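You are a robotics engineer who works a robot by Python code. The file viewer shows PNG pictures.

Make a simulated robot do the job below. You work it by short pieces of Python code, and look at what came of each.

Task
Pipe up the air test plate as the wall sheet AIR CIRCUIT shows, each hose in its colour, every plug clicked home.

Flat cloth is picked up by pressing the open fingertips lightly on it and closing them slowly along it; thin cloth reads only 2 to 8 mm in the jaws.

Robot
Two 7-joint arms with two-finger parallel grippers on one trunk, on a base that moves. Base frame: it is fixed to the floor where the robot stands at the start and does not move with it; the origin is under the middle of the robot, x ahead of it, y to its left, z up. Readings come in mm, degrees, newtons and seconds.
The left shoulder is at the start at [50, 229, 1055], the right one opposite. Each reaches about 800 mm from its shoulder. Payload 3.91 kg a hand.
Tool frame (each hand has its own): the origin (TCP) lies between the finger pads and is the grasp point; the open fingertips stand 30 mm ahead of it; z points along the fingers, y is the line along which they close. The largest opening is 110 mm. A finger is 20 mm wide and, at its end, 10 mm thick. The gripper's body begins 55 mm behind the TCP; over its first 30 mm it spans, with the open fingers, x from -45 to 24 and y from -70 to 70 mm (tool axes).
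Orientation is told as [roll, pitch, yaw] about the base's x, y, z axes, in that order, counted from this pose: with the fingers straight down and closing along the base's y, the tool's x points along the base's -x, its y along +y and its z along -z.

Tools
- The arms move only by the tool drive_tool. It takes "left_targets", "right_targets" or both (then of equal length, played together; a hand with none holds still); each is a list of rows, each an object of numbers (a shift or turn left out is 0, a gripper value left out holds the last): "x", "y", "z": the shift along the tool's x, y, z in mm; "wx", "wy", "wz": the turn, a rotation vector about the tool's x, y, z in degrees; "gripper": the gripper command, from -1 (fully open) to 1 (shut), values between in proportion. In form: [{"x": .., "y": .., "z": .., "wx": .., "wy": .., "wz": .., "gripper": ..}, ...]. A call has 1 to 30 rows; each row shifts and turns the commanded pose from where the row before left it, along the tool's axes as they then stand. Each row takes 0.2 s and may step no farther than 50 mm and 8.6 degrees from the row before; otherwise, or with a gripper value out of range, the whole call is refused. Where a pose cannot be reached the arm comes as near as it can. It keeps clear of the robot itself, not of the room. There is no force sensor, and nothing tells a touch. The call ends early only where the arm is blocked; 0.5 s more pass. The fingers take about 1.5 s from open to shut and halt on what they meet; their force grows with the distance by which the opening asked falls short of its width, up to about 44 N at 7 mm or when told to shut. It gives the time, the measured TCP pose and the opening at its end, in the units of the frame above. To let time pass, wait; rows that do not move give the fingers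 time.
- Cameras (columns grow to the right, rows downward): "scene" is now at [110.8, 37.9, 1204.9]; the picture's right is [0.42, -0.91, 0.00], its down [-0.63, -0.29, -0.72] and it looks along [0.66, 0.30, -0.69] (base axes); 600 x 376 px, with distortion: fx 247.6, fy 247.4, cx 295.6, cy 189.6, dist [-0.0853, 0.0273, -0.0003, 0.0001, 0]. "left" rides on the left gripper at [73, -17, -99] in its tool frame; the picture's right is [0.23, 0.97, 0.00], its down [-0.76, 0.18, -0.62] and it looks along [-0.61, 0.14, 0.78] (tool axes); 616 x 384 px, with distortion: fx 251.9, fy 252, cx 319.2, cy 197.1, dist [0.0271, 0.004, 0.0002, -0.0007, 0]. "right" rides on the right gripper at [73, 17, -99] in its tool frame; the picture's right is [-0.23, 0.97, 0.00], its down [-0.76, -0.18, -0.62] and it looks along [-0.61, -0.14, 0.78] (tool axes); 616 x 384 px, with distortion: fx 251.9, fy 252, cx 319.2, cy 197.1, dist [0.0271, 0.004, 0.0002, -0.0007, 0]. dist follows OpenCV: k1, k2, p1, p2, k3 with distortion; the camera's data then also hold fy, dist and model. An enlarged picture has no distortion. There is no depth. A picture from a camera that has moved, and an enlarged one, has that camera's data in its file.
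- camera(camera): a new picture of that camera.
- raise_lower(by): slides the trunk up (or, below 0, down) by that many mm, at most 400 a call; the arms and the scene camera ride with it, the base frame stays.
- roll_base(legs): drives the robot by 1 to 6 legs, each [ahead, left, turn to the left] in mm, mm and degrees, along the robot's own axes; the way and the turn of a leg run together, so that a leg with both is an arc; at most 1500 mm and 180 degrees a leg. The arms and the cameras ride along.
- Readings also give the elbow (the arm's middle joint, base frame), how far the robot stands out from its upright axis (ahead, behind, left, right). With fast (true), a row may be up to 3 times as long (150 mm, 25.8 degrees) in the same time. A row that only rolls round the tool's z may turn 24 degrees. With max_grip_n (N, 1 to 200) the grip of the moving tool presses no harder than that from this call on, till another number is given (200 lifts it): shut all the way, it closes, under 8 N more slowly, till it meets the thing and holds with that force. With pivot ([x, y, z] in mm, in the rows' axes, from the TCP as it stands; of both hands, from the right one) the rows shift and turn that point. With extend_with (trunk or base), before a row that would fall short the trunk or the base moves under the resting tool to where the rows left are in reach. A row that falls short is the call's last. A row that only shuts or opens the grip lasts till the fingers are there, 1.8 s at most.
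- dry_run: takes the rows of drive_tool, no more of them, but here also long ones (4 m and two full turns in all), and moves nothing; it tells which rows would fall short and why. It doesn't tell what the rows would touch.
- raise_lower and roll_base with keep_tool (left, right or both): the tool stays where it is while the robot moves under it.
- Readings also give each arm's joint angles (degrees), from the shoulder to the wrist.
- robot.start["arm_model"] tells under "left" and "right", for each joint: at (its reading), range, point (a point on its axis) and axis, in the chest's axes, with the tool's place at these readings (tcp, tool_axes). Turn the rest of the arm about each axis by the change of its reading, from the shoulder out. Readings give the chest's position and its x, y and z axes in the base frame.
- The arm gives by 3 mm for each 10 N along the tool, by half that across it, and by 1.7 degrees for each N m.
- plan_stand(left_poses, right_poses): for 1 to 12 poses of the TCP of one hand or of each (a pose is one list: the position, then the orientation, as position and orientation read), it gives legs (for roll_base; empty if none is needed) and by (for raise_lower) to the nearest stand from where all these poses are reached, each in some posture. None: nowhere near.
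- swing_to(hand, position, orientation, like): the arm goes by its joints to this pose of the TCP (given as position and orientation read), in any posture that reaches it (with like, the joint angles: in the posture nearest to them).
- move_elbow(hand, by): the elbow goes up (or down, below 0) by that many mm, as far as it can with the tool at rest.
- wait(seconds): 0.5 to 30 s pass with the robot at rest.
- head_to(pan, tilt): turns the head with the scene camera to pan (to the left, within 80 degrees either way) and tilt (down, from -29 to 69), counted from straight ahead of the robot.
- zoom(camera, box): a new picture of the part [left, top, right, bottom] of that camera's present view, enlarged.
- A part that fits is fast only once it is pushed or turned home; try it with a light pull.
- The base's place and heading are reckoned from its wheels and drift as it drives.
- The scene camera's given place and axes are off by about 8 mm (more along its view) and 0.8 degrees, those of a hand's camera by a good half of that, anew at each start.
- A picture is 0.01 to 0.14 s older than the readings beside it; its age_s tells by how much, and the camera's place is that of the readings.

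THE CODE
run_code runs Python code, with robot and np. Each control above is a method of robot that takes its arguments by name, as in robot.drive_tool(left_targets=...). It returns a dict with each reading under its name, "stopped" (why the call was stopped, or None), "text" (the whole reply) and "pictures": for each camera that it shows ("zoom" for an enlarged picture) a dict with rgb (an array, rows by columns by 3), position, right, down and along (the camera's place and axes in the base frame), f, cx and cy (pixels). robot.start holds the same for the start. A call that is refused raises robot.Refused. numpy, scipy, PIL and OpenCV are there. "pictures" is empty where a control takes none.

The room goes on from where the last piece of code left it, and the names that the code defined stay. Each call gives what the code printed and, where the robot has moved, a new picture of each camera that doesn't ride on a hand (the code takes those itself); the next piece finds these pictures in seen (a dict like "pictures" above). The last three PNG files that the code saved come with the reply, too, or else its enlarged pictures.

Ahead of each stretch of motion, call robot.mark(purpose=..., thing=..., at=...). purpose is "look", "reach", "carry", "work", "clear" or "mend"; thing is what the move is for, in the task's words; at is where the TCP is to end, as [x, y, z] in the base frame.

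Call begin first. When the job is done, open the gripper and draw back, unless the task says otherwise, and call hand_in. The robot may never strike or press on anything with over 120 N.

Request:
begin()

```text
The code runs in /workdir/runs/start0.
t: 0.0
left_position: [337.7, 316.6, 1002.1]
left_orientation: [0.0, 0.0, 0.0]
left_finger_gap: 110.0
left_joint angles: [87.2, 72.5, -57.8, 122.0, 105.9, -115.2, 52.8]
left_elbow: [158.3, 520.2, 1060.0]
right_position: [495.6, -41.6, 1091.5]
right_orientation: [0.1, 0.0, 0.0]
right_finger_gap: 110.3
right_joint angles: [107.0, 10.4, -72.6, 65.7, -82.1, 115.2, -120.2]
right_elbow: [343.8, -265.0, 1153.2]
trunk travel left (down, up): [-275.0, 228.0]
robot x, y, heading: [2.8, -2.3, 0.1]
stands out: [543.0, 295.0, 588.0, 337.0]
chest position: [-0.1, -0.3, 1055.2]
chest axes: [[1.0, 0.0, 0.0], [0.0, 1.0, 0.0], [0.0, 0.0, 1.0]]
head pan, tilt: [25.0, 43.7]
at 0 s; pictures: scene
```

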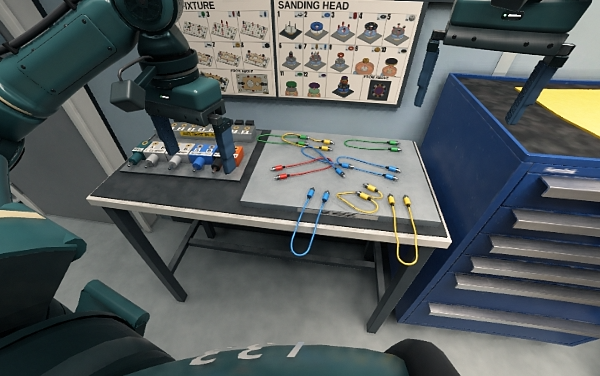

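```python
import numpy as np, json
from PIL import Image
print({k:(v if k not in('pictures','text') else None) for k,v in robot.start.items()})
def save(p,name):
    Image.fromarray(p['rgb']).save(name)
r=robot.zoom(camera='scene',box=[100,100,280,210]); p=r['pictures']['zoom']; print(p['rgb'].shape, {k:v for k,v in p.items() if k!='rgb'}); save(p,'a.png')
r=robot.zoom(camera='scene',box=[230,120,450,270]); save(r['pictures']['zoom'],'b.png')
r=robot.zoom(camera='scene',box=[170,0,430,120]); save(r['pictures']['zoom'],'c.png')
```

```text
{'stopped': None, 'text': None, 't': 0.0, 'left_position': [337.7, 316.6, 1002.1], 'left_orientation': [0.0, 0.0, 0.0], 'left_finger_gap': 110.0, 'left_joint angles': [87.2, 72.5, -57.8, 122.0, 105.9, -115.2, 52.8], 'left_elbow': [158.3, 520.2, 1060.0], 'right_position': [495.6, -41.6, 1091.5], 'right_orientation': [0.1, 0.0, 0.0], 'right_finger_gap': 110.3, 'right_joint angles': [107.0, 10.4, -72.6, 65.7, -82.1, 115.2, -120.2], 'right_elbow': [343.8, -265.0, 1153.2], 'trunk travel left (down, up)': [-275.0, 228.0], 'robot x, y, heading': [2.8, -2.3, 0.1], 'stands out': [543.0, 295.0, 588.0, 337.0], 'chest position': [-0.1, -0.3, 1055.2], 'chest axes': [[1.0, 0.0, 0.0], [0.0, 1.0, 0.0], [0.0, 0.0, 1.0]], 'head pan, tilt': [25.0, 43.7], 'pictures': None, 'arm_model': {'left': {'at': [87.18, 72.52, -57.82, 121.99, 105.91, -115.17, 52.8], 'range': [[-66.0, 170.0], [-23.0, 147.0], [-147.0, 147.0], [2.0, 144.0], [-164.0, 164.0], [-115.0, 115.0], [-172.0, 172.0]], 'point': [[50.0, 164.6, 0.0], [50.0, 229.0, 0.0], [77.9, 317.7, -1.4], [159.6, 519.6, 5.3], [226.1, 463.9, 51.1], [337.7, 316.8, 137.8], [337.7, 316.8, 82.8]], 'axis': [[0.0, -1.0, 0.0], [0.0492, 0.0, 0.9988], [-0.3, -0.9538, 0.0148], [0.4657, -0.16, -0.8704], [-0.5472, 0.7209, -0.4253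], [-0.7965, -0.6047, 0.0], [-0.0001, 0.0, 1.0]], 'slides': [False, False, False, False, False, False, False], 'tcp': [337.7, 316.8, -52.2], 'tool_axes': [[-1.0, -0.0001, -0.0001], [-0.0001, 1.0, 0.0], [0.0001, 0.0, -1.0]]}, 'right': {'at': [107.03, 10.35, -72.57, 65.74, -82.1, 115.16, -120.25], 'range': [[-66.0, 170.0], [-23.0, 147.0], [-147.0, 147.0], [2.0, 144.0], [-164.0, 164.0], [-115.0, 115.0], [-172.0, 172.0]], 'point': [[50.0, -164.6, 0.0], [50.0, -229.0, 0.0], [137.5, -245.7, 26.8], [343.1, -265.9, 96.0], [403.4, -201.9, 139.4], [496.4, -42.4, 226.1], [496.4, -42.3, 171.1]], 'axis': [[0.0, -1.0, 0.0], [0.2928, 0.0, -0.9562], [0.9406, -0.1797, 0.2881], [-0.3309, -0.2947, 0.8965], [0.4559, 0.7819, 0.4253], [-0.8639, 0.5036, 0.0001], [0.0, 0.0001, -1.0]], 'slides': [False, False, False, False, False, False, False], 'tcp': [496.4, -42.3, 36.1], 'tool_axes': [[-1.0, -0.0001, 0.0], [-0.0001, 1.0, 0.0001], [0.0, 0.0001, -1.0]]}}}
(377, 600, 3) {'position': array([ 110.8,   37.9, 1204.9]), 'right': array([ 0.422 , -0.9066,  0.    ]), 'down': array([-0.6268, -0.2918, -0.7225]), 'along': array([ 0.655 ,  0.3049, -0.6914]), 'f': 778.6, 'cx': 649.1, 'cy': 303.1, 'age_s': 0.032}
at 0 s; pictures: a.png, b.png, c.png
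```

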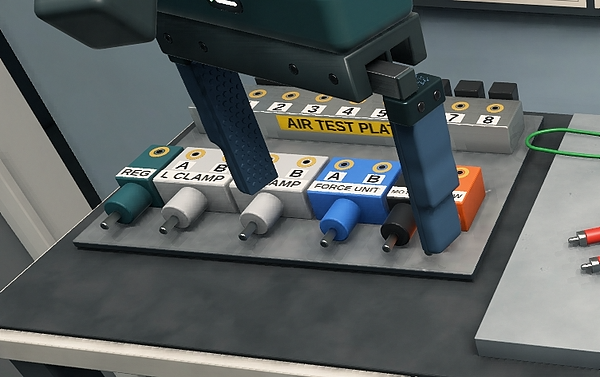

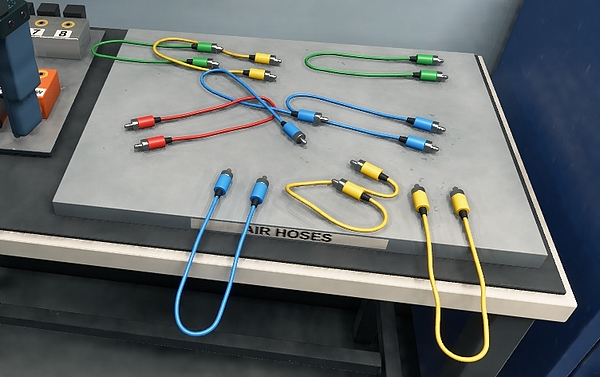

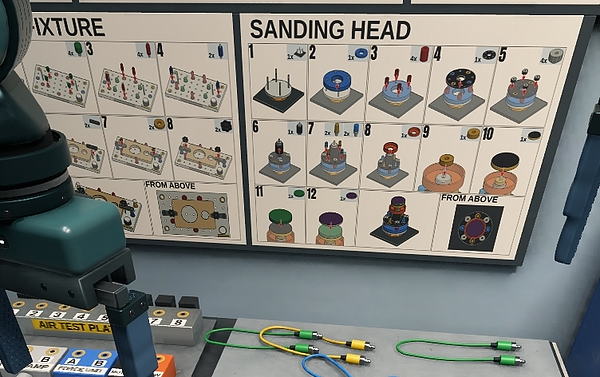

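```python
robot.mark(purpose='look',thing='wall sheet AIR CIRCUIT',at=[337.7,316.6,1002.1])
r=robot.head_to(pan=25,tilt=5); print(r['text'])
```

```text
t: 1.4
left_position: [337.7, 316.6, 1002.1]
left_orientation: [0.0, 0.0, 0.0]
left_finger_gap: 110.0
left_joint angles: [87.2, 72.5, -57.8, 122.0, 105.9, -115.2, 52.8]
left_elbow: [158.3, 520.2, 1060.0]
right_position: [495.6, -41.6, 1091.5]
right_orientation: [0.1, 0.0, 0.0]
right_finger_gap: 110.3
right_joint angles: [107.0, 10.3, -72.6, 65.7, -82.1, 115.2, -120.2]
right_elbow: [343.8, -265.0, 1153.2]
trunk travel left (down, up): [-275.0, 228.0]
robot x, y, heading: [2.8, -2.3, 0.1]
stands out: [543.0, 295.0, 588.0, 337.0]
chest position: [-0.1, -0.3, 1055.2]
chest axes: [[1.0, 0.0, 0.0], [0.0, 1.0, 0.0], [0.0, 0.0, 1.0]]
head pan, tilt: [25.0, 5.0]
at 1 s; pictures: scene
```

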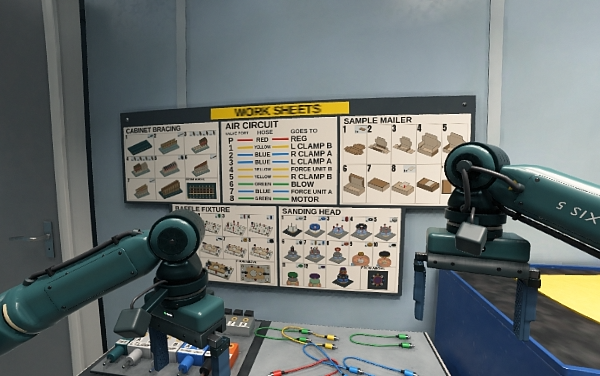

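```python
r=robot.zoom(camera='scene',box=[205,110,355,210]); save(r['pictures']['zoom'],'a.png')
r=robot.zoom(camera='scene',box=[215,128,340,168]); save(r['pictures']['zoom'],'b.png')
r=robot.zoom(camera='scene',box=[215,160,340,208]); save(r['pictures']['zoom'],'c.png')
S_up=seen['scene']; print({k:v for k,v in S_up.items() if k!='rgb'})
```

```text
{'position': array([ 122. ,   43.1, 1272.5]), 'right': array([ 0.422 , -0.9066,  0.    ]), 'down': array([-0.0789, -0.0367, -0.9962]), 'along': array([ 0.9031,  0.4204, -0.087 ]), 'f': 247.6, 'cx': 295.6, 'cy': 189.6, 'fy': 247.4, 'dist': array([-0.0853,  0.0273, -0.0003,  0.0001,  0.    ]), 'model': 'radial', 'age_s': 0.02}
at 1 s; pictures: a.png, b.png, c.png
```

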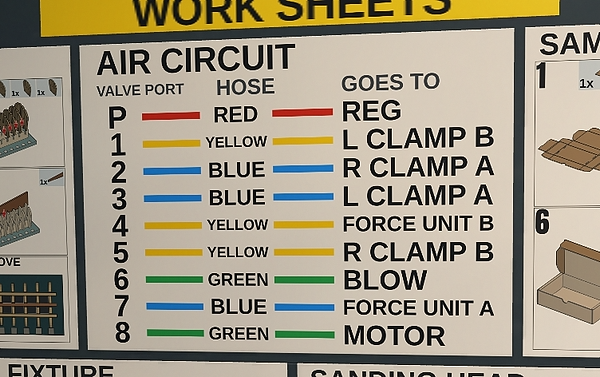

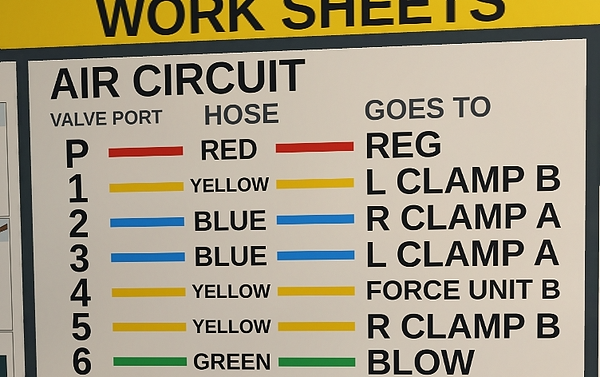

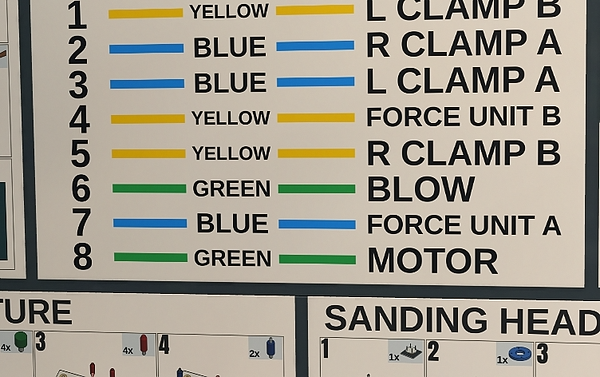

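```python
S0=robot.start['pictures']['scene']
r=robot.zoom(camera='scene',box=[230,290,430,376]); Zup=r['pictures']['zoom']
L0=robot.camera(camera='left')['pictures']['left']; save(L0,'a.png')
R0=robot.camera(camera='right')['pictures']['right']; save(R0,'b.png')
for p in (L0,R0): print({k:v for k,v in p.items() if k!='rgb'})
robot.mark(purpose='look',thing='air test plate and hoses',at=[337.7,316.6,1002.1])
r=robot.head_to(pan=25,tilt=40)
```

```text
{'position': array([ 263.8,  301.3, 1101.6]), 'right': array([-2.273e-01,  9.738e-01,  2.000e-04]), 'down': array([0.762 , 0.1777, 0.6227]), 'along': array([ 0.6064,  0.1417, -0.7824]), 'f': 251.9, 'cx': 319.2, 'cy': 197.1, 'fy': 252.0, 'dist': array([ 0.0271,  0.004 ,  0.0002, -0.0007,  0.    ]), 'model': 'radial', 'age_s': 0.043}
{'position': array([ 423.4,  -25. , 1189.7]), 'right': array([0.2275, 0.9738, 0.0017]), 'down': array([ 0.7602, -0.1788,  0.6247]), 'along': array([ 0.6085, -0.1408, -0.7809]), 'f': 251.9, 'cx': 319.2, 'cy': 197.1, 'fy': 252.0, 'dist': array([ 0.0271,  0.004 ,  0.0002, -0.0007,  0.    ]), 'model': 'radial', 'age_s': 0.026}
at 3 s; pictures: scene, a.png, b.png
```

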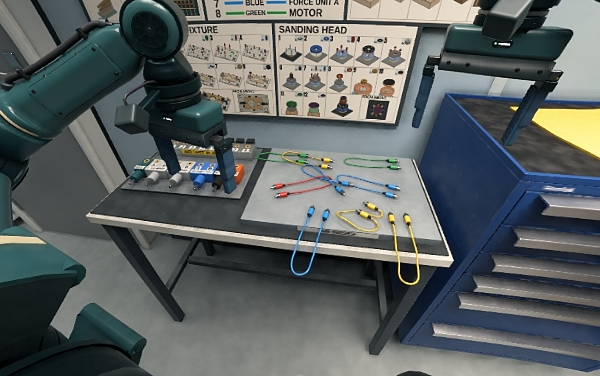

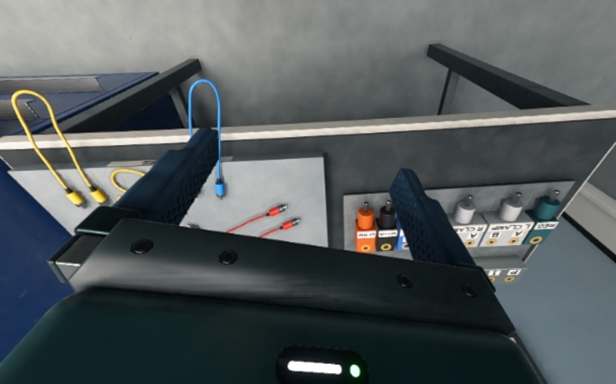

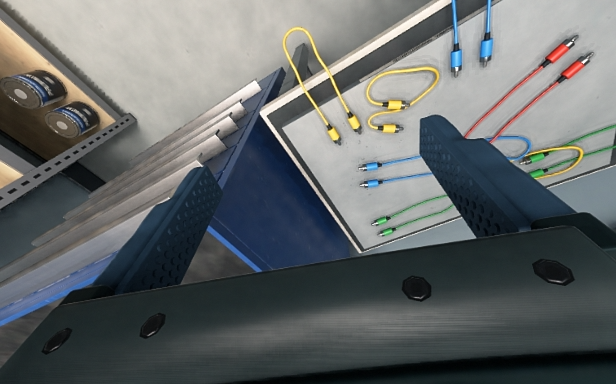

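```python
import cv2
from scipy.spatial.transform import Rotation as Rot
S1=seen['scene']
R0m=np.array([[-1,0,0],[0,1,0],[0,0,-1.]])
def ori2R(o): return Rot.from_euler('xyz',o,degrees=True).as_matrix()@R0m
def R2ori(R): return Rot.from_matrix(R@R0m.T).as_euler('xyz',degrees=True)
def camR(p):
    M=np.array([p['right'],p['down'],p['along']],float)
    u,s,vt=np.linalg.svd(M); return u@vt
def Kof(p): return np.array([[p['f'],0,p['cx']],[0,p.get('fy',p['f']),p['cy']],[0,0,1.]])
def distof(p): return np.array(p.get('dist',np.zeros(5)),float)
def proj(p,X):
    X=np.atleast_2d(np.array(X,float)); Xc=(X-p['position'])@camR(p).T
    uv,_=cv2.projectPoints(Xc,np.zeros(3),np.zeros(3),Kof(p),distof(p)); return uv.reshape(-1,2)
def ray(p,uv):
    uv=np.atleast_2d(np.array(uv,float))
    n=cv2.undistortPointsIter(uv.reshape(-1,1,2),Kof(p),distof(p),None,None,(3,50,1e-9)).reshape(-1,2)
    d=np.c_[n,np.ones(len(n))]@camR(p); return d/np.linalg.norm(d,axis=1)[:,None]
def onz(p,uv,z):
    d=ray(p,uv); t=(z-p['position'][2])/d[:,2]; return p['position']+d*t[:,None]
def tri(obs):
    A=np.zeros((3,3));b=np.zeros(3)
    for p,uv in obs:
        d=ray(p,uv)[0]; M=np.eye(3)-np.outer(d,d); A+=M;b+=M@p['position']
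    X=np.linalg.solve(A,b)
    res=[np.linalg.norm(np.cross(X-p['position'],ray(p,uv)[0])) for p,uv in obs]
    return X,np.round(res,1)
np.set_printoptions(precision=1,suppress=True,linewidth=160)
print(L0['rgb'].shape,R0['rgb'].shape)
def overlay(p,pts,name,scale=2):
    im=cv2.resize(p['rgb'],None,fx=scale,fy=scale,interpolation=cv2.INTER_CUBIC)
    for u,v in proj(p,pts):
        cv2.circle(im,(int(round((u+.5)*scale-.5)),int(round((v+.5)*scale-.5))),3,(255,0,255),1)
    Image.fromarray(im).save(name)
fp=np.array([[x,s*y,30] for x in(-10,10) for y in (55,65) for s in(-1,1)]+[[0,0,0],[24,-70,-55],[24,70,-55]],float)
overlay(L0,fp@ori2R([0,0,0]).T+[337.7,316.6,1002.1],'a.png')
overlay(R0,fp@ori2R([0.1,0,0]).T+[495.6,-41.6,1091.5],'b.png')
```

```text
(384, 616, 3) (384, 616, 3)
at 3 s; pictures: a.png, b.png
```

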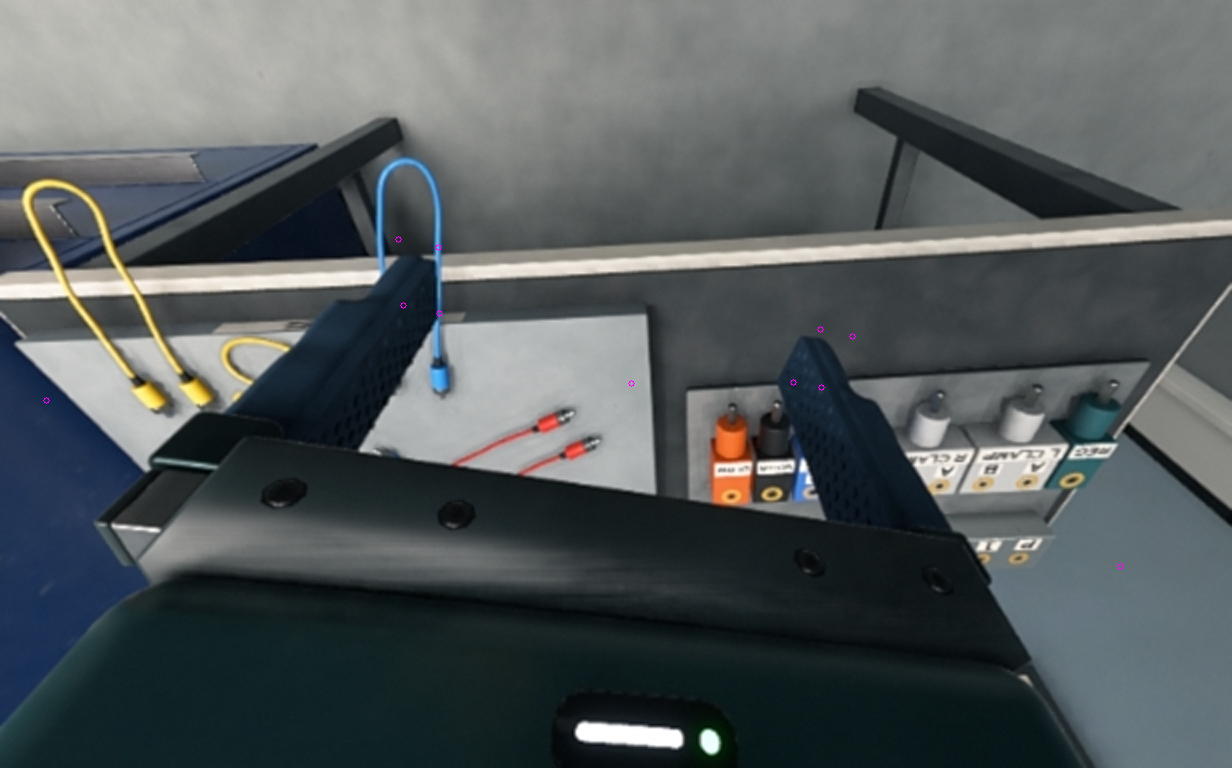

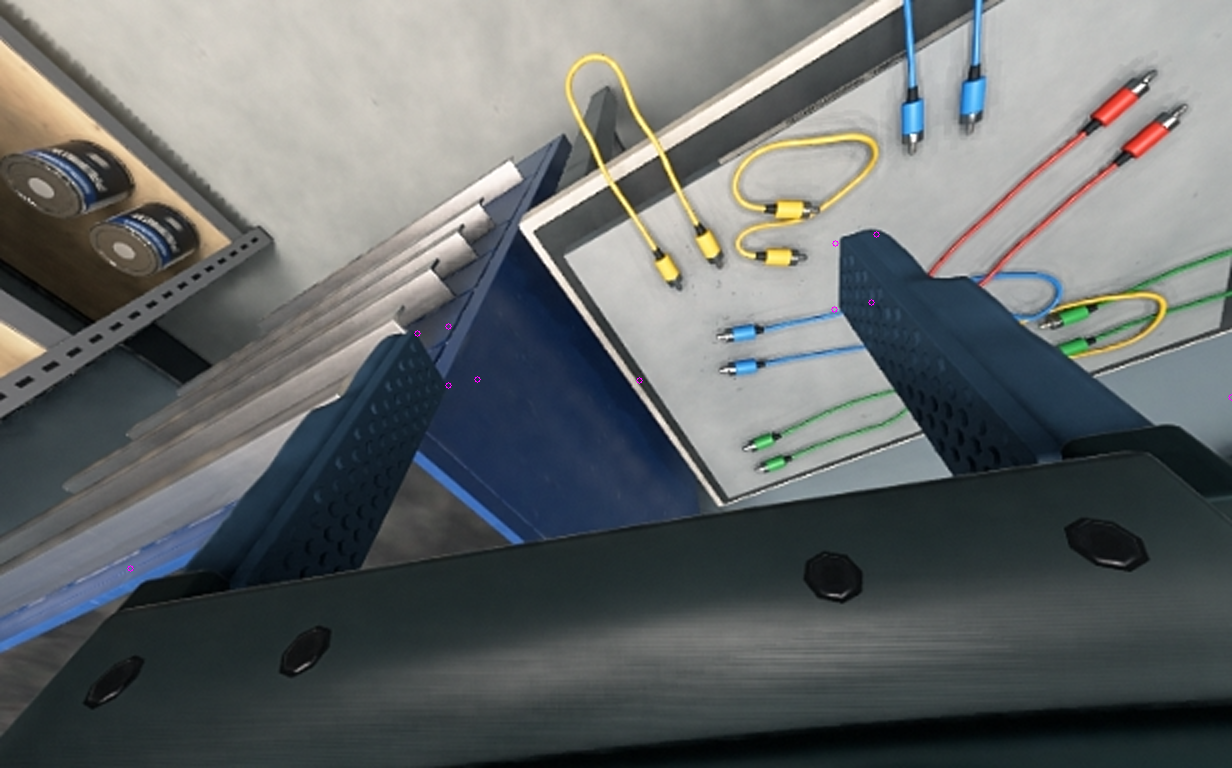

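```python
Z={}
def zoom(cam,box,name,key=None):
    p=robot.zoom(camera=cam,box=box)['pictures']['zoom']; save(p,name)
    if key: Z[key]=p
    return p
zoom('scene',[235,135,455,275],'a.png','s1_h')
zoom('right',[250,10,616,260],'b.png','r0_h')
zoom('left',[320,160,616,300],'c.png','l0_p')
for k,p in Z.items(): print(k,p['rgb'].shape,{k:v for k,v in p.items() if k!='rgb'})
```

```text
s1_h (377, 600, 3) {'position': array([ 113.7,   39.2, 1210.9]), 'right': array([ 0.4, -0.9,  0. ]), 'down': array([-0.6, -0.3, -0.8]), 'along': array([ 0.7,  0.3, -0.6]), 'f': 639.6, 'cx': 164.9, 'cy': 146.2, 'age_s': 0.035}
r0_h (385, 616, 3) {'position': array([ 423.4,  -25. , 1189.7]), 'right': array([0.2, 1. , 0. ]), 'down': array([ 0.8, -0.2,  0.6]), 'along': array([ 0.6, -0.1, -0.8]), 'f': 393.7, 'cx': 138.9, 'cy': 287.0, 'age_s': 0.041}
l0_p (385, 616, 3) {'position': array([ 263.7,  301.3, 1101.6]), 'right': array([-0.2,  1. ,  0. ]), 'down': array([0.8, 0.2, 0.6]), 'along': array([ 0.6,  0.1, -0.8]), 'f': 545.1, 'cx': -1.9, 'cy': 121.7, 'age_s': 0.025}
at 3 s; pictures: a.png, b.png, c.png
```

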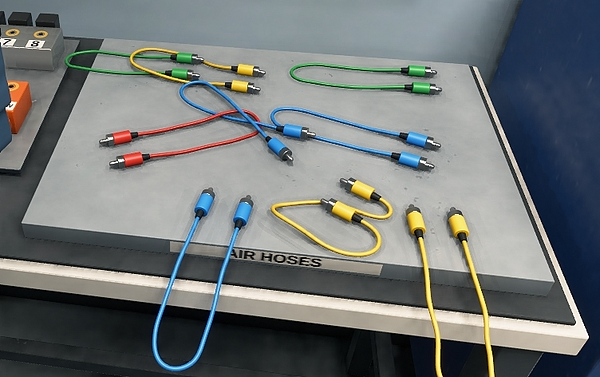

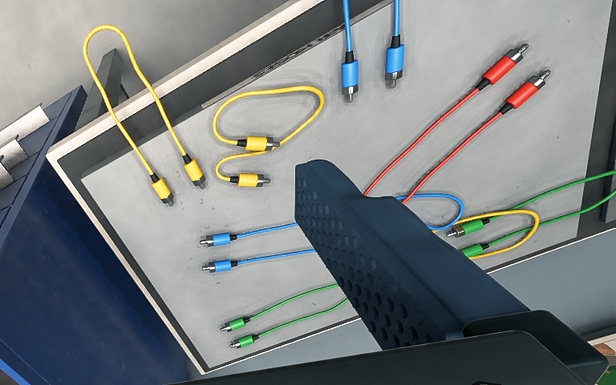

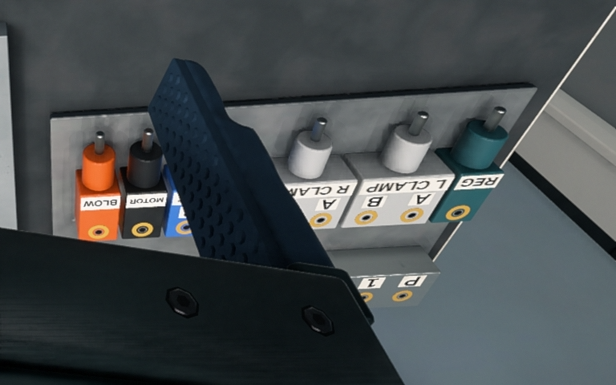

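```python
pairs={'y1r':((457,224),(162,188)),'y1l':((416,220),(194,171)),'y2a':((362,189),(248,180)),'y2b':((343,211),(256,144)),
'b1r':((243,212),(350,75)),'b1l':((205,202),(394,60)),'ra':((133,159),(499,70)),'rb':((122,137),(521,95)),
'b2a':((409,159),(221,239)),'b2b':((417,139),(223,265)),'g1a':((421,88),(238,324)),'g1b':((417,70),(246,341)),'g2a':((180,74),(472,226)),'g2b':((184,58),(474,251)),
'matFR':((554,282),(81,180)),'tabFR':((588,338),(46,155)),'matBR':((468,65),(207,368))}
for k,(a,b) in pairs.items():
    print(k,*tri([(Z['s1_h'],a),(Z['r0_h'],b)]))
zoom('scene',[80,120,270,240],'a.png','s1_p')
zoom('left',[0,60,330,260],'b.png','l0_h')
zoom('scene',[380,60,600,260],'c.png','s1_c')
```

```text
y1r [627.  -41.  747.5] [2.3 2.3]
y1l [613.7  -2.1 749.4] [0.9 0.9]
y2a [640.3  57.2 745.8] [0.8 0.8]
y2b [598.9  68.  747. ] [1. 1.]
b1r [547.2 157.8 756.4] [2.4 2.4]
b1l [542.6 196.6 758.4] [2.6 2.6]
ra [574.  294.9 757.6] [5.3 5.3]
rb [603.9 324.3 756.6] [5.5 5.5]
b2a [720.6  19.1 737.5] [0.2 0.2]
b2b [766.3  17.  734.1] [1.2 1.2]
g1a [902.   29.  719.3] [3.1 3.1]
g1b [948.2  40.  717.4] [2.8 2.8]
g2a [760.4 322.4 750.2] [7.3 7.3]
g2b [801.8 335.2 749.1] [8.6 8.6]
matFR [ 598.4 -132.5  739.1] [4. 4.]
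tabFR [ 567.2 -168.7  715.9] [4.7 4.7]
matBR [1046.6  -31.1  684.8] [1. 1.]
at 3 s; pictures: a.png, b.png, c.png
```

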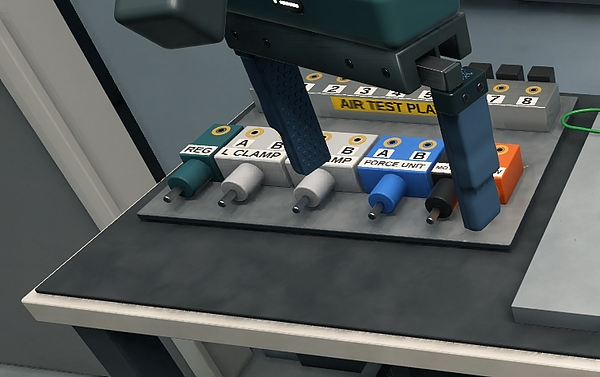

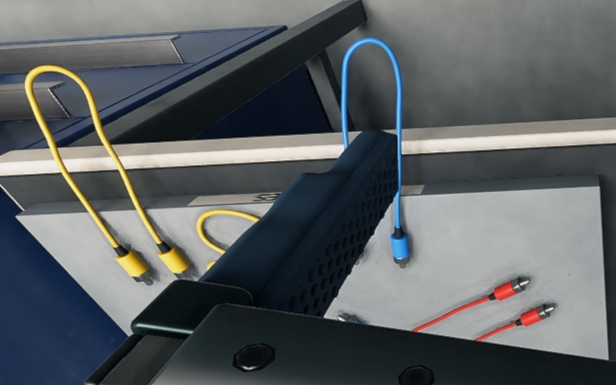

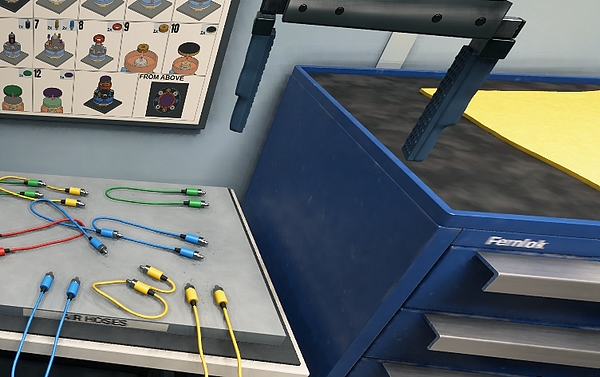

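```python
import time
SZ={'scene':(600,376),'left':(616,384),'right':(616,384)}
K0={'scene':S1,'left':L0,'right':R0}
def hires(cam,box,k):
    W,H=SZ[cam]; l,t,r_,b=box
    tw,th=W/k,H/k
    nx=max(1,int(np.ceil(((r_-l)-tw)/(tw*0.88)-1e-6))+1); ny=max(1,int(np.ceil(((b-t)-th)/(th*0.88)-1e-6))+1)
    xs=np.linspace(l,r_-tw,nx) if nx>1 else [(l+r_-tw)/2]; ys=np.linspace(t,b-th,ny) if ny>1 else [(t+b-th)/2]
    tiles=[]
    for y in ys:
        for x in xs:
            x=min(max(x,0),W-tw); y=min(max(y,0),H-th)
            tiles.append(robot.zoom(camera=cam,box=[int(round(x)),int(round(y)),int(round(x+tw)),int(round(y+th))])['pictures']['zoom'])
    f=K0[cam]['f']*k
    n=cv2.undistortPoints(np.array([[l,t],[r_,t],[l,b],[r_,b]],float).reshape(-1,1,2),Kof(K0[cam]),distof(K0[cam])).reshape(-1,2)
    x0,y0=n.min(0);x1,y1=n.max(0)
    w,h=int((x1-x0)*f),int((y1-y0)*f); cx,cy=-x0*f,-y0*f
    acc=np.zeros((h,w,3));wt=np.zeros((h,w))
    for p in tiles:
        s=f/p['f']; M=np.array([[s,0,cx-s*p['cx']],[0,s,cy-s*p['cy']]])
        hh,ww=p['rgb'].shape[:2]
        m=np.minimum.outer(np.minimum(np.arange(hh),np.arange(hh)[::-1]),np.minimum(np.arange(ww),np.arange(ww)[::-1])).astype(np.float32)
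        m=np.clip(m-1,0,15)**2
        mm=cv2.warpAffine(m,M,(w,h)); acc+=cv2.warpAffine(p['rgb'].astype(np.float32),M,(w,h),flags=cv2.INTER_CUBIC)*mm[...,None]; wt+=mm
    out={k_:tiles[0][k_] for k_ in('position','right','down','along')}
    out.update(rgb=np.clip(acc/np.maximum(wt,1e-6)[...,None],0,255).astype(np.uint8),f=f,cx=cx,cy=cy,cam=cam)
    return out
t=time.time()
Z['S1h']=hires('scene',[235,135,460,290],5); save(Z['S1h'],'a.png')
Z['R0h']=hires('right',[250,0,616,260],3.5); save(Z['R0h'],'b.png')
Z['L0h']=hires('left',[0,30,616,300],2.5); save(Z['L0h'],'c.png')
print(time.time()-t,[Z[k]['rgb'].shape for k in('S1h','R0h','L0h')])
```

```text
16.27986240386963 [(809, 1169, 3), (895, 1238, 3), (642, 1466, 3)]
at 3 s; pictures: a.png, b.png, c.png
```

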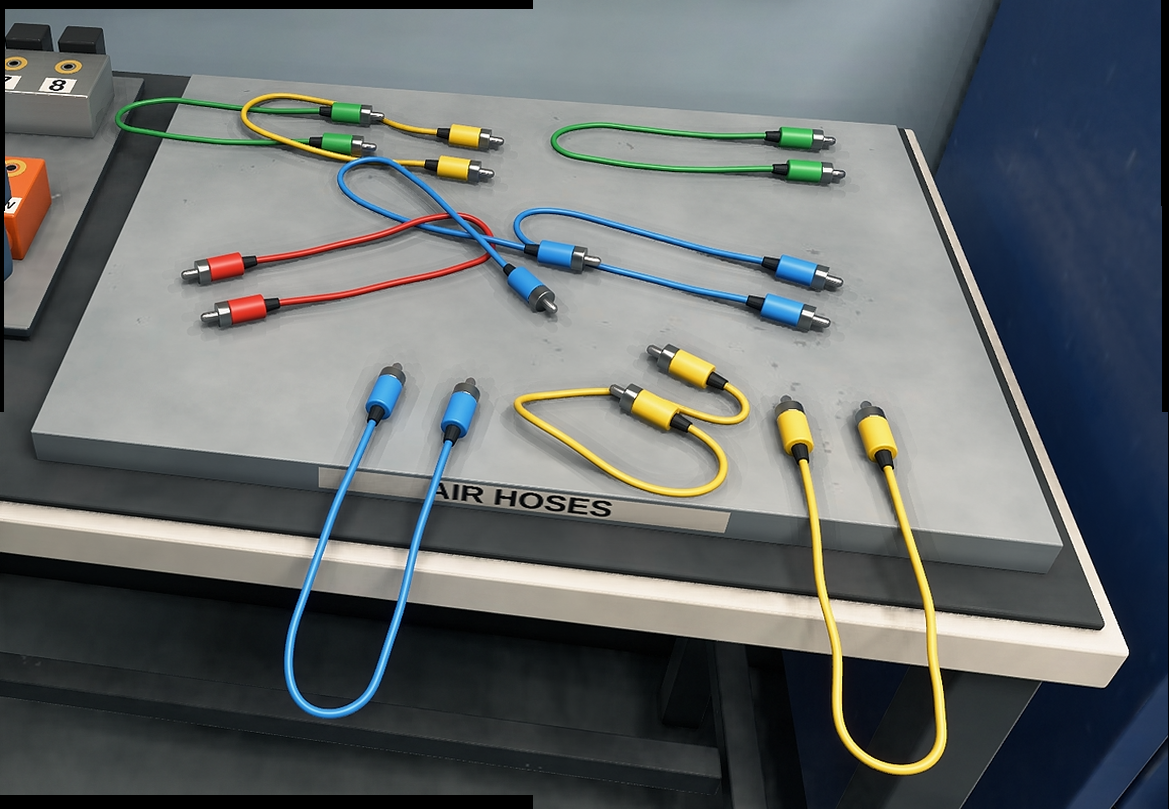

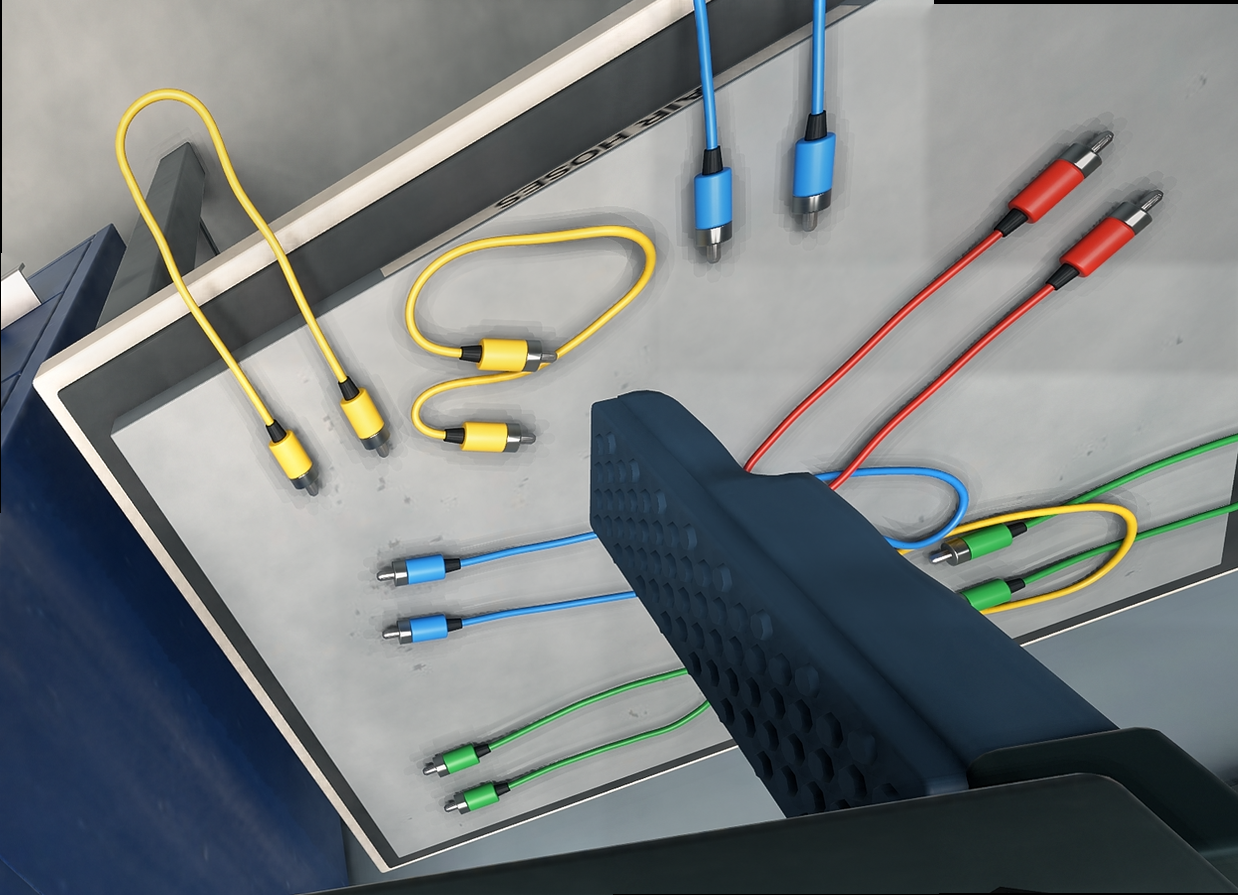

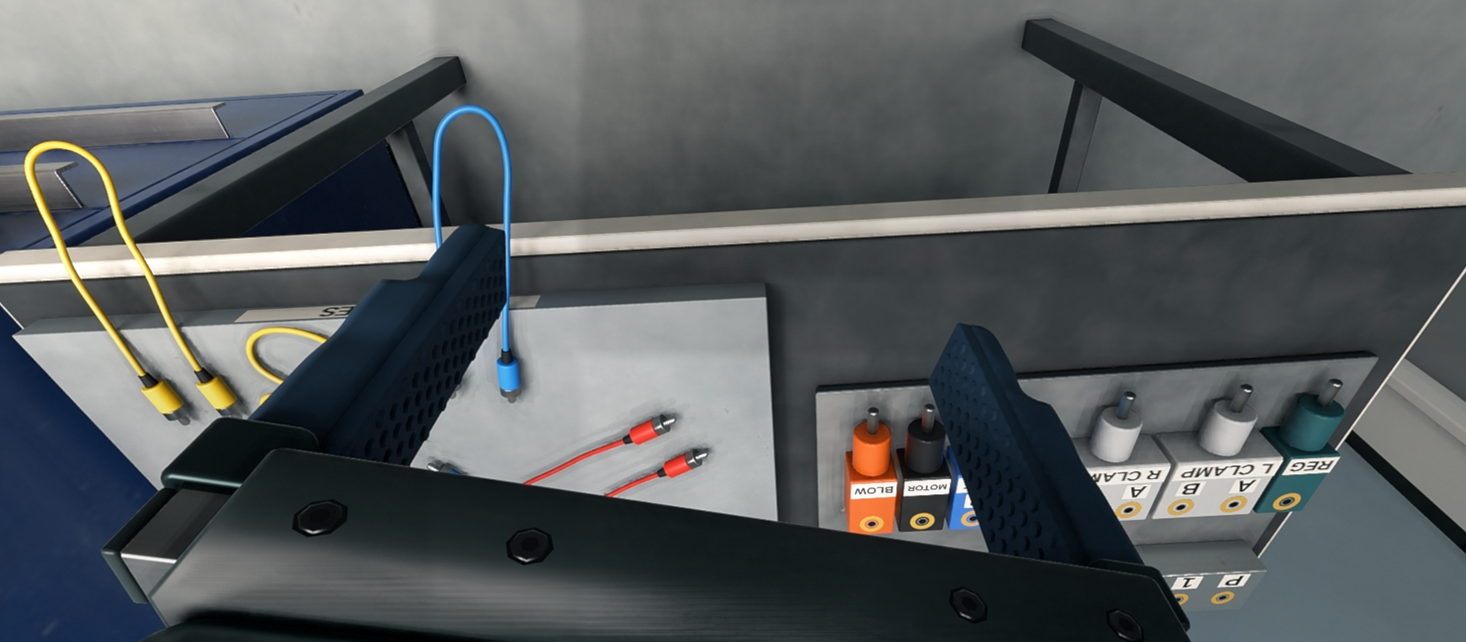

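```python
Z['S1p']=hires('scene',[80,125,270,235],6); save(Z['S1p'],'a.png')
def cmask(rgb,col):
    h=cv2.cvtColor(rgb,cv2.COLOR_RGB2HSV).astype(int);H,S,V=h[...,0],h[...,1],h[...,2]
    m={'yellow':(H>17)&(H<33)&(S>80)&(V>70),'red':((H<8)|(H>172))&(S>100)&(V>60),'green':(H>50)&(H<80)&(S>80)&(V>45),'blue':(H>96)&(H<110)&(S>100)&(V>100)}[col]
    return m.astype(np.uint8)
def bodies(p,rad):
    out=[]
    for col in('yellow','red','green','blue'):
        m=cv2.morphologyEx(cmask(p['rgb'],col),cv2.MORPH_CLOSE,np.ones((3,3),np.uint8))
        m=cv2.morphologyEx(m,cv2.MORPH_OPEN,cv2.getStructuringElement(cv2.MORPH_ELLIPSE,(2*rad+1,2*rad+1)))
        n,lab,st,c=cv2.connectedComponentsWithStats(m)
        for i in range(1,n): out.append((col,c[i],st[i,4]))
    return out
for k in('S1h','R0h','L0h'):
    print(k); 
    for c,uv,a in bodies(Z[k],7): print('  ',c,uv,a)
def rings(p,amin=30):
    m=cmask(p['rgb'],'yellow'); cs,hi=cv2.findContours(m,cv2.RETR_CCOMP,cv2.CHAIN_APPROX_NONE); out=[]
    if hi is None: return out
    for c,h in zip(cs,hi[0]):
        if h[3]<0 and h[2]>=0 and len(c)>12 and cv2.contourArea(c)>amin:
            e=cv2.fitEllipse(c); q=cv2.contourArea(c)/(np.pi*e[1][0]*e[1][1]/4)
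            if 0.95<q<1.05: out.append((np.array(e[0]),np.array(e[1])+1))
    return sorted(out,key=lambda a:a[0][0])
for k in('S1p','L0h','S1h'):
    print(k,[(a,b) for a,b in rings(Z[k])])
```

```text
S1h
   yellow [464.  135.6] 607
   yellow [452.6 166.8] 598
   yellow [689.8 368. ] 1049
   yellow [653.6 408.7] 1163
   yellow [793.1 427.5] 988
   yellow [875.4 433.7] 1048
   red [226.  265.9] 764
   red [247.6 308.4] 844
   green [345.8 112.4] 519
   green [796.4 137.9] 635
   green [336.5 142.1] 498
   green [805.5 170.2] 645
   blue [554.6 252.2] 671
   blue [795.7 268.8] 750
   blue [522.5 280.2] 571
   blue [781.6 308.3] 818
   blue [385.9 391.4] 807
   blue [460.3 409.3] 886
R0h
   yellow [504.4 357.4] 1703
   yellow [363.1 415.4] 1272
   yellow [485.2 436.2] 1270
   yellow [291.5 456.3] 1166
   red [1048.2  188.6] 2279
   red [1098.8  244.9] 2155
   green [988.6 540. ] 1070
   green [988.4 594. ] 1004
   green [459.9 758.2] 657
   green [480.3 796. ] 627
   blue [813.1 166.8] 2161
   blue [712.6 199.9] 1971
   blue [425.5 568.6] 938
   blue [428.4 627.8] 838
L0h
   yellow [218.2 393.5] 716
   yellow [163.8 397.7] 749
   red [641.6 432.8] 415
   red [675.1 466.4] 383
   blue [508.7 376.5] 513
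S1p [(array([447.3, 231.8]), array([17.1, 39.7])), (array([515.4, 236.6]), array([17.6, 39.4])), (array([636.1, 122.6]), array([15.1, 34.4])), (array([723.9, 251.1]), array([18.6, 38.3])), (array([794.9, 256. ]), array([17.8, 36.2])), (array([866.6, 261. ]), array([18.1, 36.1])), (array([1015.4,  145.6]), array([17.5, 34. ])), (array([1080.9,  149.6]), array([17.8, 33.9]))]
L0h [(array([871.3, 523.3]), array([14.1, 22.4])), (array([921.7, 520.6]), array([17.7, 26.3])), (array([1127.9,  509.5]), array([14.7, 26.6])), (array([1180.4,  506.6]), array([14.6, 27.2])), (array([1222.1,  597.1]), array([11.7, 24.3])), (array([1233.2,  503.9]), array([14.4, 28.1])), (array([1286.4,  501.1]), array([14.8, 29.4]))]
S1h [(array([14.9, 62.9]), array([15.3, 25. ])), (array([68. , 66.3]), array([15.1, 28.4]))]
at 3 s; pictures: a.png
```

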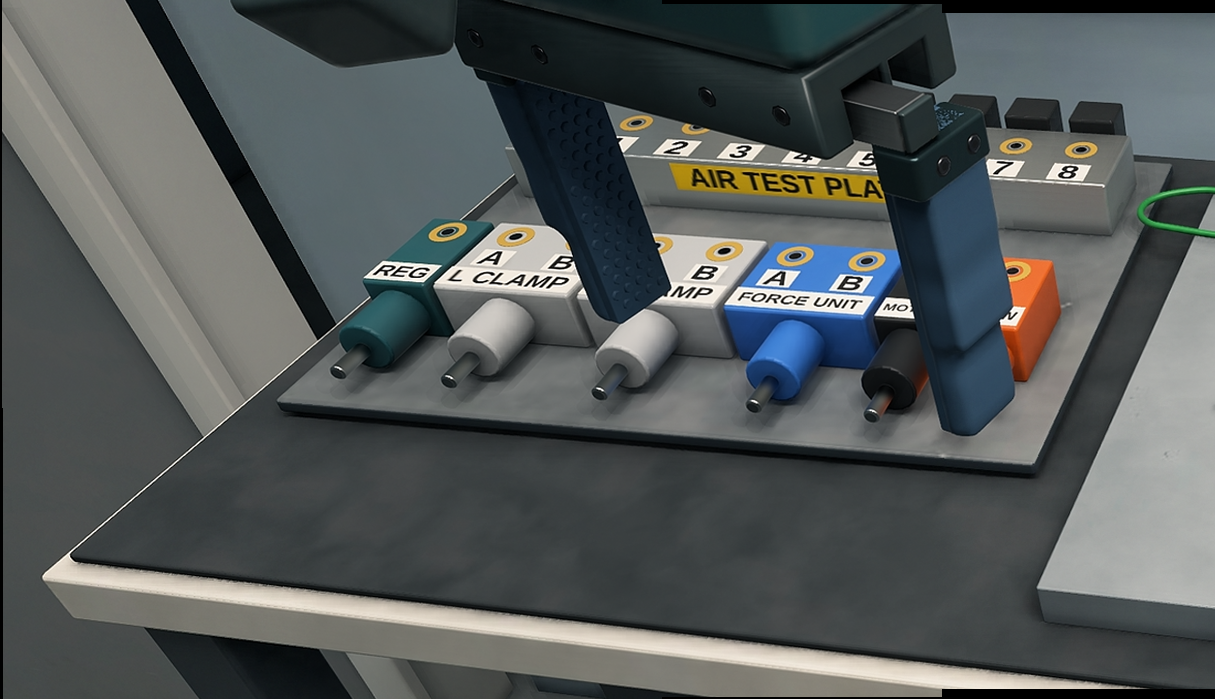

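```python
from scipy.optimize import least_squares
CAL={'scene':np.zeros(6),'left':np.zeros(6),'right':np.zeros(6)}
def fix(p,cal=None):
    c=(cal or CAL)[p['cam']]; R=camR(p); q=dict(p)
    q['position']=np.array(p['position'])+c[:3]@R
    R2=Rot.from_rotvec(np.radians(c[3:])).as_matrix().T@R
    q['right'],q['down'],q['along']=R2; return q
def pproj(p,X):
    Xc=(np.atleast_2d(X)-p['position'])@np.array([p['right'],p['down'],p['along']]).T
    return Xc[:,:2]/Xc[:,2:]*p['f']+[p['cx'],p['cy']]
OB0={
'S1h':dict(y2a=(689.8,368),y2b=(653.6,408.7),y1l=(793.1,427.5),y1r=(875.4,433.7),rb=(226,265.9),ra=(247.6,308.4),g2b=(345.8,112.4),g2a=(336.5,142.1),g1b=(796.4,137.9),g1a=(805.5,170.2),b2b=(795.7,268.8),b2a=(781.6,308.3),b1l=(385.9,391.4),b1r=(460.3,409.3),
   matFR=(1062,544),matFL=(32,431),matBR=(897,126),tabFR=(1129,651),ytip=(895,769),btip=(328,713),v8=(68,66.3)),
'R0h':dict(y2b=(504.4,355),y1l=(363.1,415.4),y2a=(485.2,436.2),y1r=(291.5,456.3),ra=(1048.2,188.6),rb=(1098.8,244.9),g2a=(988.6,540),g2b=(988,594),g1a=(459.9,758.2),g1b=(480.3,796),b1l=(813.1,166.8),b1r=(712.6,199.9),b2a=(425.5,568.6),b2b=(428.4,627.8),
   matFR=(110,433),matBR=(398,858),tabFR=(34,384)),
'L0h':dict(y1l=(218.2,393.5),y1r=(163.8,397.7),ra=(641.6,432.8),rb=(675.1,466.4),b1l=(508.7,376.5),matFR=(13,335),matFL=(766,296),f8=(871.3,523.3),f7=(921.7,520.6),f3=(1127.9,509.5),f2=(1180.4,506.6),f1=(1233.2,503.9),f0=(1286.4,501.1),v0=(1222.1,597.1),
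   plFL=(1377,357),plFR=(816,391),btip=(468,109),ytip=(55,145)),
'S1p':dict(f0=(447.3,231.8),f1=(515.4,236.6),f4=(723.9,251.1),f5=(794.9,256),f6=(866.6,261),v1=(636.1,122.6),v7=(1015.4,145.6),v8=(1080.9,149.6),plFL=(277,403),plFR=(1036,465),matFL=(1038,589))}
free=['matFR','matFL','matBR','tabFR','ytip','btip','plFL','plFR']
plugs=['y2a','y2b','y1l','y1r','rb','ra','g2b','g2a','g1b','g1a','b2b','b2a','b1l','b1r']
def init(n):
    for k,o in OB0.items():
        if n in o: return onz(Z[k],o[n],750)[0]
x0=np.r_[np.zeros(18),np.concatenate([init(n) for n in free+plugs]),init('f0'),init('v0'),15,36,36,750]
def unpack(x):
    cal=dict(scene=x[:6],left=x[6:12],right=x[12:18]); P={n:x[18+3*i:21+3*i] for i,n in enumerate(free+plugs)}
    f0=x[-10:-7];v0=x[-7:-4];a=np.radians(x[-4]); e=np.array([np.sin(a),-np.cos(a),0])
    for i in range(9): P['f%d'%i]=f0+e*i*x[-3]; P['v%d'%i]=v0+e*i*x[-2]
    return cal,P
def res(x):
    cal,P=unpack(x); r=[]
    for k,o in OB0.items():
        q=fix(Z[k],cal)
        for n,uv in o.items(): r+=list((pproj(q,P[n])[0]-uv)/q['f']*1000/(6 if n in('ytip','btip') else 1 if n[0] in 'fv' else 2))
    r+=list(x[:6]/[5,5,12,.5,.5,.5])+list(x[6:12]/[3,3,8,.35,.35,.35])+list(x[12:18]/[3,3,8,.35,.35,.35])
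    r+=[(P[n][2]-x[-1])/0.7 for n in plugs]+[(P['matFR'][2]-P['matFL'][2])/.3,(P['matFR'][2]-P['matBR'][2])/.3,(P['plFR'][2]-P['plFL'][2])/.3]
    return np.array(r)
s=least_squares(res,x0,loss='soft_l1'); cal,P=unpack(s.x)
np.set_printoptions(precision=2)
print(cal,s.cost,s.x[-4:]); np.set_printoptions(precision=1)
a=np.radians(s.x[-4]); ex=np.array([np.cos(a),np.sin(a),0]); ey=np.array([-np.sin(a),np.cos(a),0])
for n,X in P.items(): print(n,X,np.array([X@ex,X@ey]))
print(np.round(s.fun,1))
```

```text
{'scene': array([  2.53,  -0.48, -11.15,   0.68,   0.01,   0.11]), 'left': array([ -0.16,  -0.98, -10.07,  -0.13,   0.  ,   0.05]), 'right': array([ 1.76,  0.26, 12.28,  0.24, -0.05,  0.09])} 10.303597753545416 [ 17.81  39.78  39.47 763.46]
matFR [ 592.7 -130.1  754.9] [ 524.5 -305.1]
matFL [451.1 351.4 754.9] [537.  196.6]
matBR [952.3 -28.2 754.9] [ 898. -318.]
tabFR [ 568.5 -167.7  725.7] [ 490.  -333.5]
ytip [462.9 -75.9 725.9] [ 417.5 -213.8]
btip [392.4 156.9 712.2] [421.6  29.4]
plFL [408.7 792.1 739.2] [631.3 629.2]
plFR [529.9 409.5 739.2] [629.7 227.9]
y2a [633.   52.7 763.4] [ 618.8 -143.4]
y2b [594.7  63.8 763.4] [ 585.7 -121.1]
y1l [608.6  -4.4 763.4] [ 578.1 -190.4]
y1r [621.4 -42.7 763.4] [ 578.6 -230.7]
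rb [606.1 318.1 763.6] [674.3 117.5]
ra [576.9 289.3 763.8] [637.8  99. ]
g2b [792.9 322.8 763.4] [853.6  64.9]
g2a [755.2 313.3 763.4] [814.8  67.3]
g1b [891.1  33.7 763.4] [ 858.7 -240.4]
g1a [852.5  22.9 763.5] [ 818.7 -238.9]
b2b [743.5  13.5 763.4] [ 712.  -214.5]
b2a [703.1  15.9 763.5] [ 674.3 -199.9]
b1l [546.5 193.1 763.3] [579.4  16.8]
b1r [549.4 153.  763.5] [569.8 -22.3]
f0 [520.6 781.4 780.3] [734.6 584.7]
v0 [637.7 812.1 784.9] [855.5 578.2]
f1 [532.8 743.5 780.3] [734.6 544.9]
v1 [649.8 774.5 784.9] [855.5 538.7]
f2 [544.9 705.6 780.3] [734.6 505.2]
v2 [661.9 737.  784.9] [855.5 499.3]
f3 [557.1 667.8 780.3] [734.6 465.4]
v3 [673.9 699.4 784.9] [855.5 459.8]
f4 [569.3 629.9 780.3] [734.6 425.6]
v4 [686.  661.8 784.9] [855.5 420.3]
f5 [581.4 592.  780.3] [734.6 385.8]
v5 [698.1 624.2 784.9] [855.5 380.9]
f6 [593.6 554.1 780.3] [734.6 346. ]
v6 [710.1 586.7 784.9] [855.5 341.4]
f7 [605.8 516.3 780.3] [734.6 306.3]
v7 [722.2 549.1 784.9] [855.5 301.9]
f8 [617.9 478.4 780.3] [734.6 266.5]
v8 [734.3 511.5 784.9] [855.5 262.4]
[ 0.1 -0.7 -0.1 -1.   0.3  0.5  0.3  0.5  0.8 -0.3  0.5 -0.4  0.4 -0.   0.4  0.1 -0.  -0.3 -0.2 -0.1 -0.  -0.1 -0.2 -0.2  0.1  0.3  0.1  0.8 -0.2  0.4 -0.3
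  0.2  0.2 -0.6 -0.5 -0.1  0.1 -0.3 -0.   0.  -0.1  0.3 -0.3 -0.3  0.3 -0.2 -0.1 -0.3  0.2 -0.2 -0.4 -0.  -0.2 -0.   0.2 -0.   0.2 -0.1 -0.2 -0.  -0.1 -0.2
  1.   0.6  0.2  0.2 -0.2 -0.  -0.1 -0.1  0.1  0.7  0.  -0.3 -0.5  0.1 -0.1  0.5 -0.   0.5  1.1 -0.5  0.7 -0.4 -0.6 -0.6  0.  -0.4 -0.4  0.   0.1  0.2  0.2
  0.1 -0.3  0.  -0.3  0.1  0.  -0.2  0.3 -0.3 -0.2  0.7  0.  -0.2 -0.1  0.4 -0.   0.   0.1 -0.2 -0.1 -0.1  0.  -0.1  0.1 -0.   0.1  0.  -0.   0.  -0.5 -0.
  0.1  0.3 -0.   0.3  0.1 -0.3 -0.2  0.7 -0.4 -0.4  0.5 -0.1 -0.9  1.4  0.   0.2 -0.1 -0.3 -1.3 -0.4  0.   0.2  0.6  0.1  1.5  0.7 -0.1  0.2 -0.1 -0.1 -0.1
 -0.   0.3  0.4 -0.1 -0.1 -0.   0.  -0.  -0.  -0.2  0.1  0.1  0.   0. ]
at 3 s; pictures: none, as the robot has not moved
```

```python
CAL=cal; P0=P; BY=s.x[-4]
def Rz(a): return Rot.from_euler('z',a,degrees=True).as_matrix()
RB=Rz(BY)
Z['S1c']=hires('scene',[380,60,600,330],2.5); save(Z['S1c'],'a.png')
Z['R0c']=hires('right',[0,0,400,320],2.5); save(Z['R0c'],'b.png')
Z['S1w']=hires('scene',[170,0,450,170],3.5); save(Z['S1w'],'c.png')
print(robot.dry_run(left_targets=[{'x':-50,'wz':40}])['text'])
```

```text
every row is in reach
at 3 s; pictures: scene, a.png, b.png, c.png
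```

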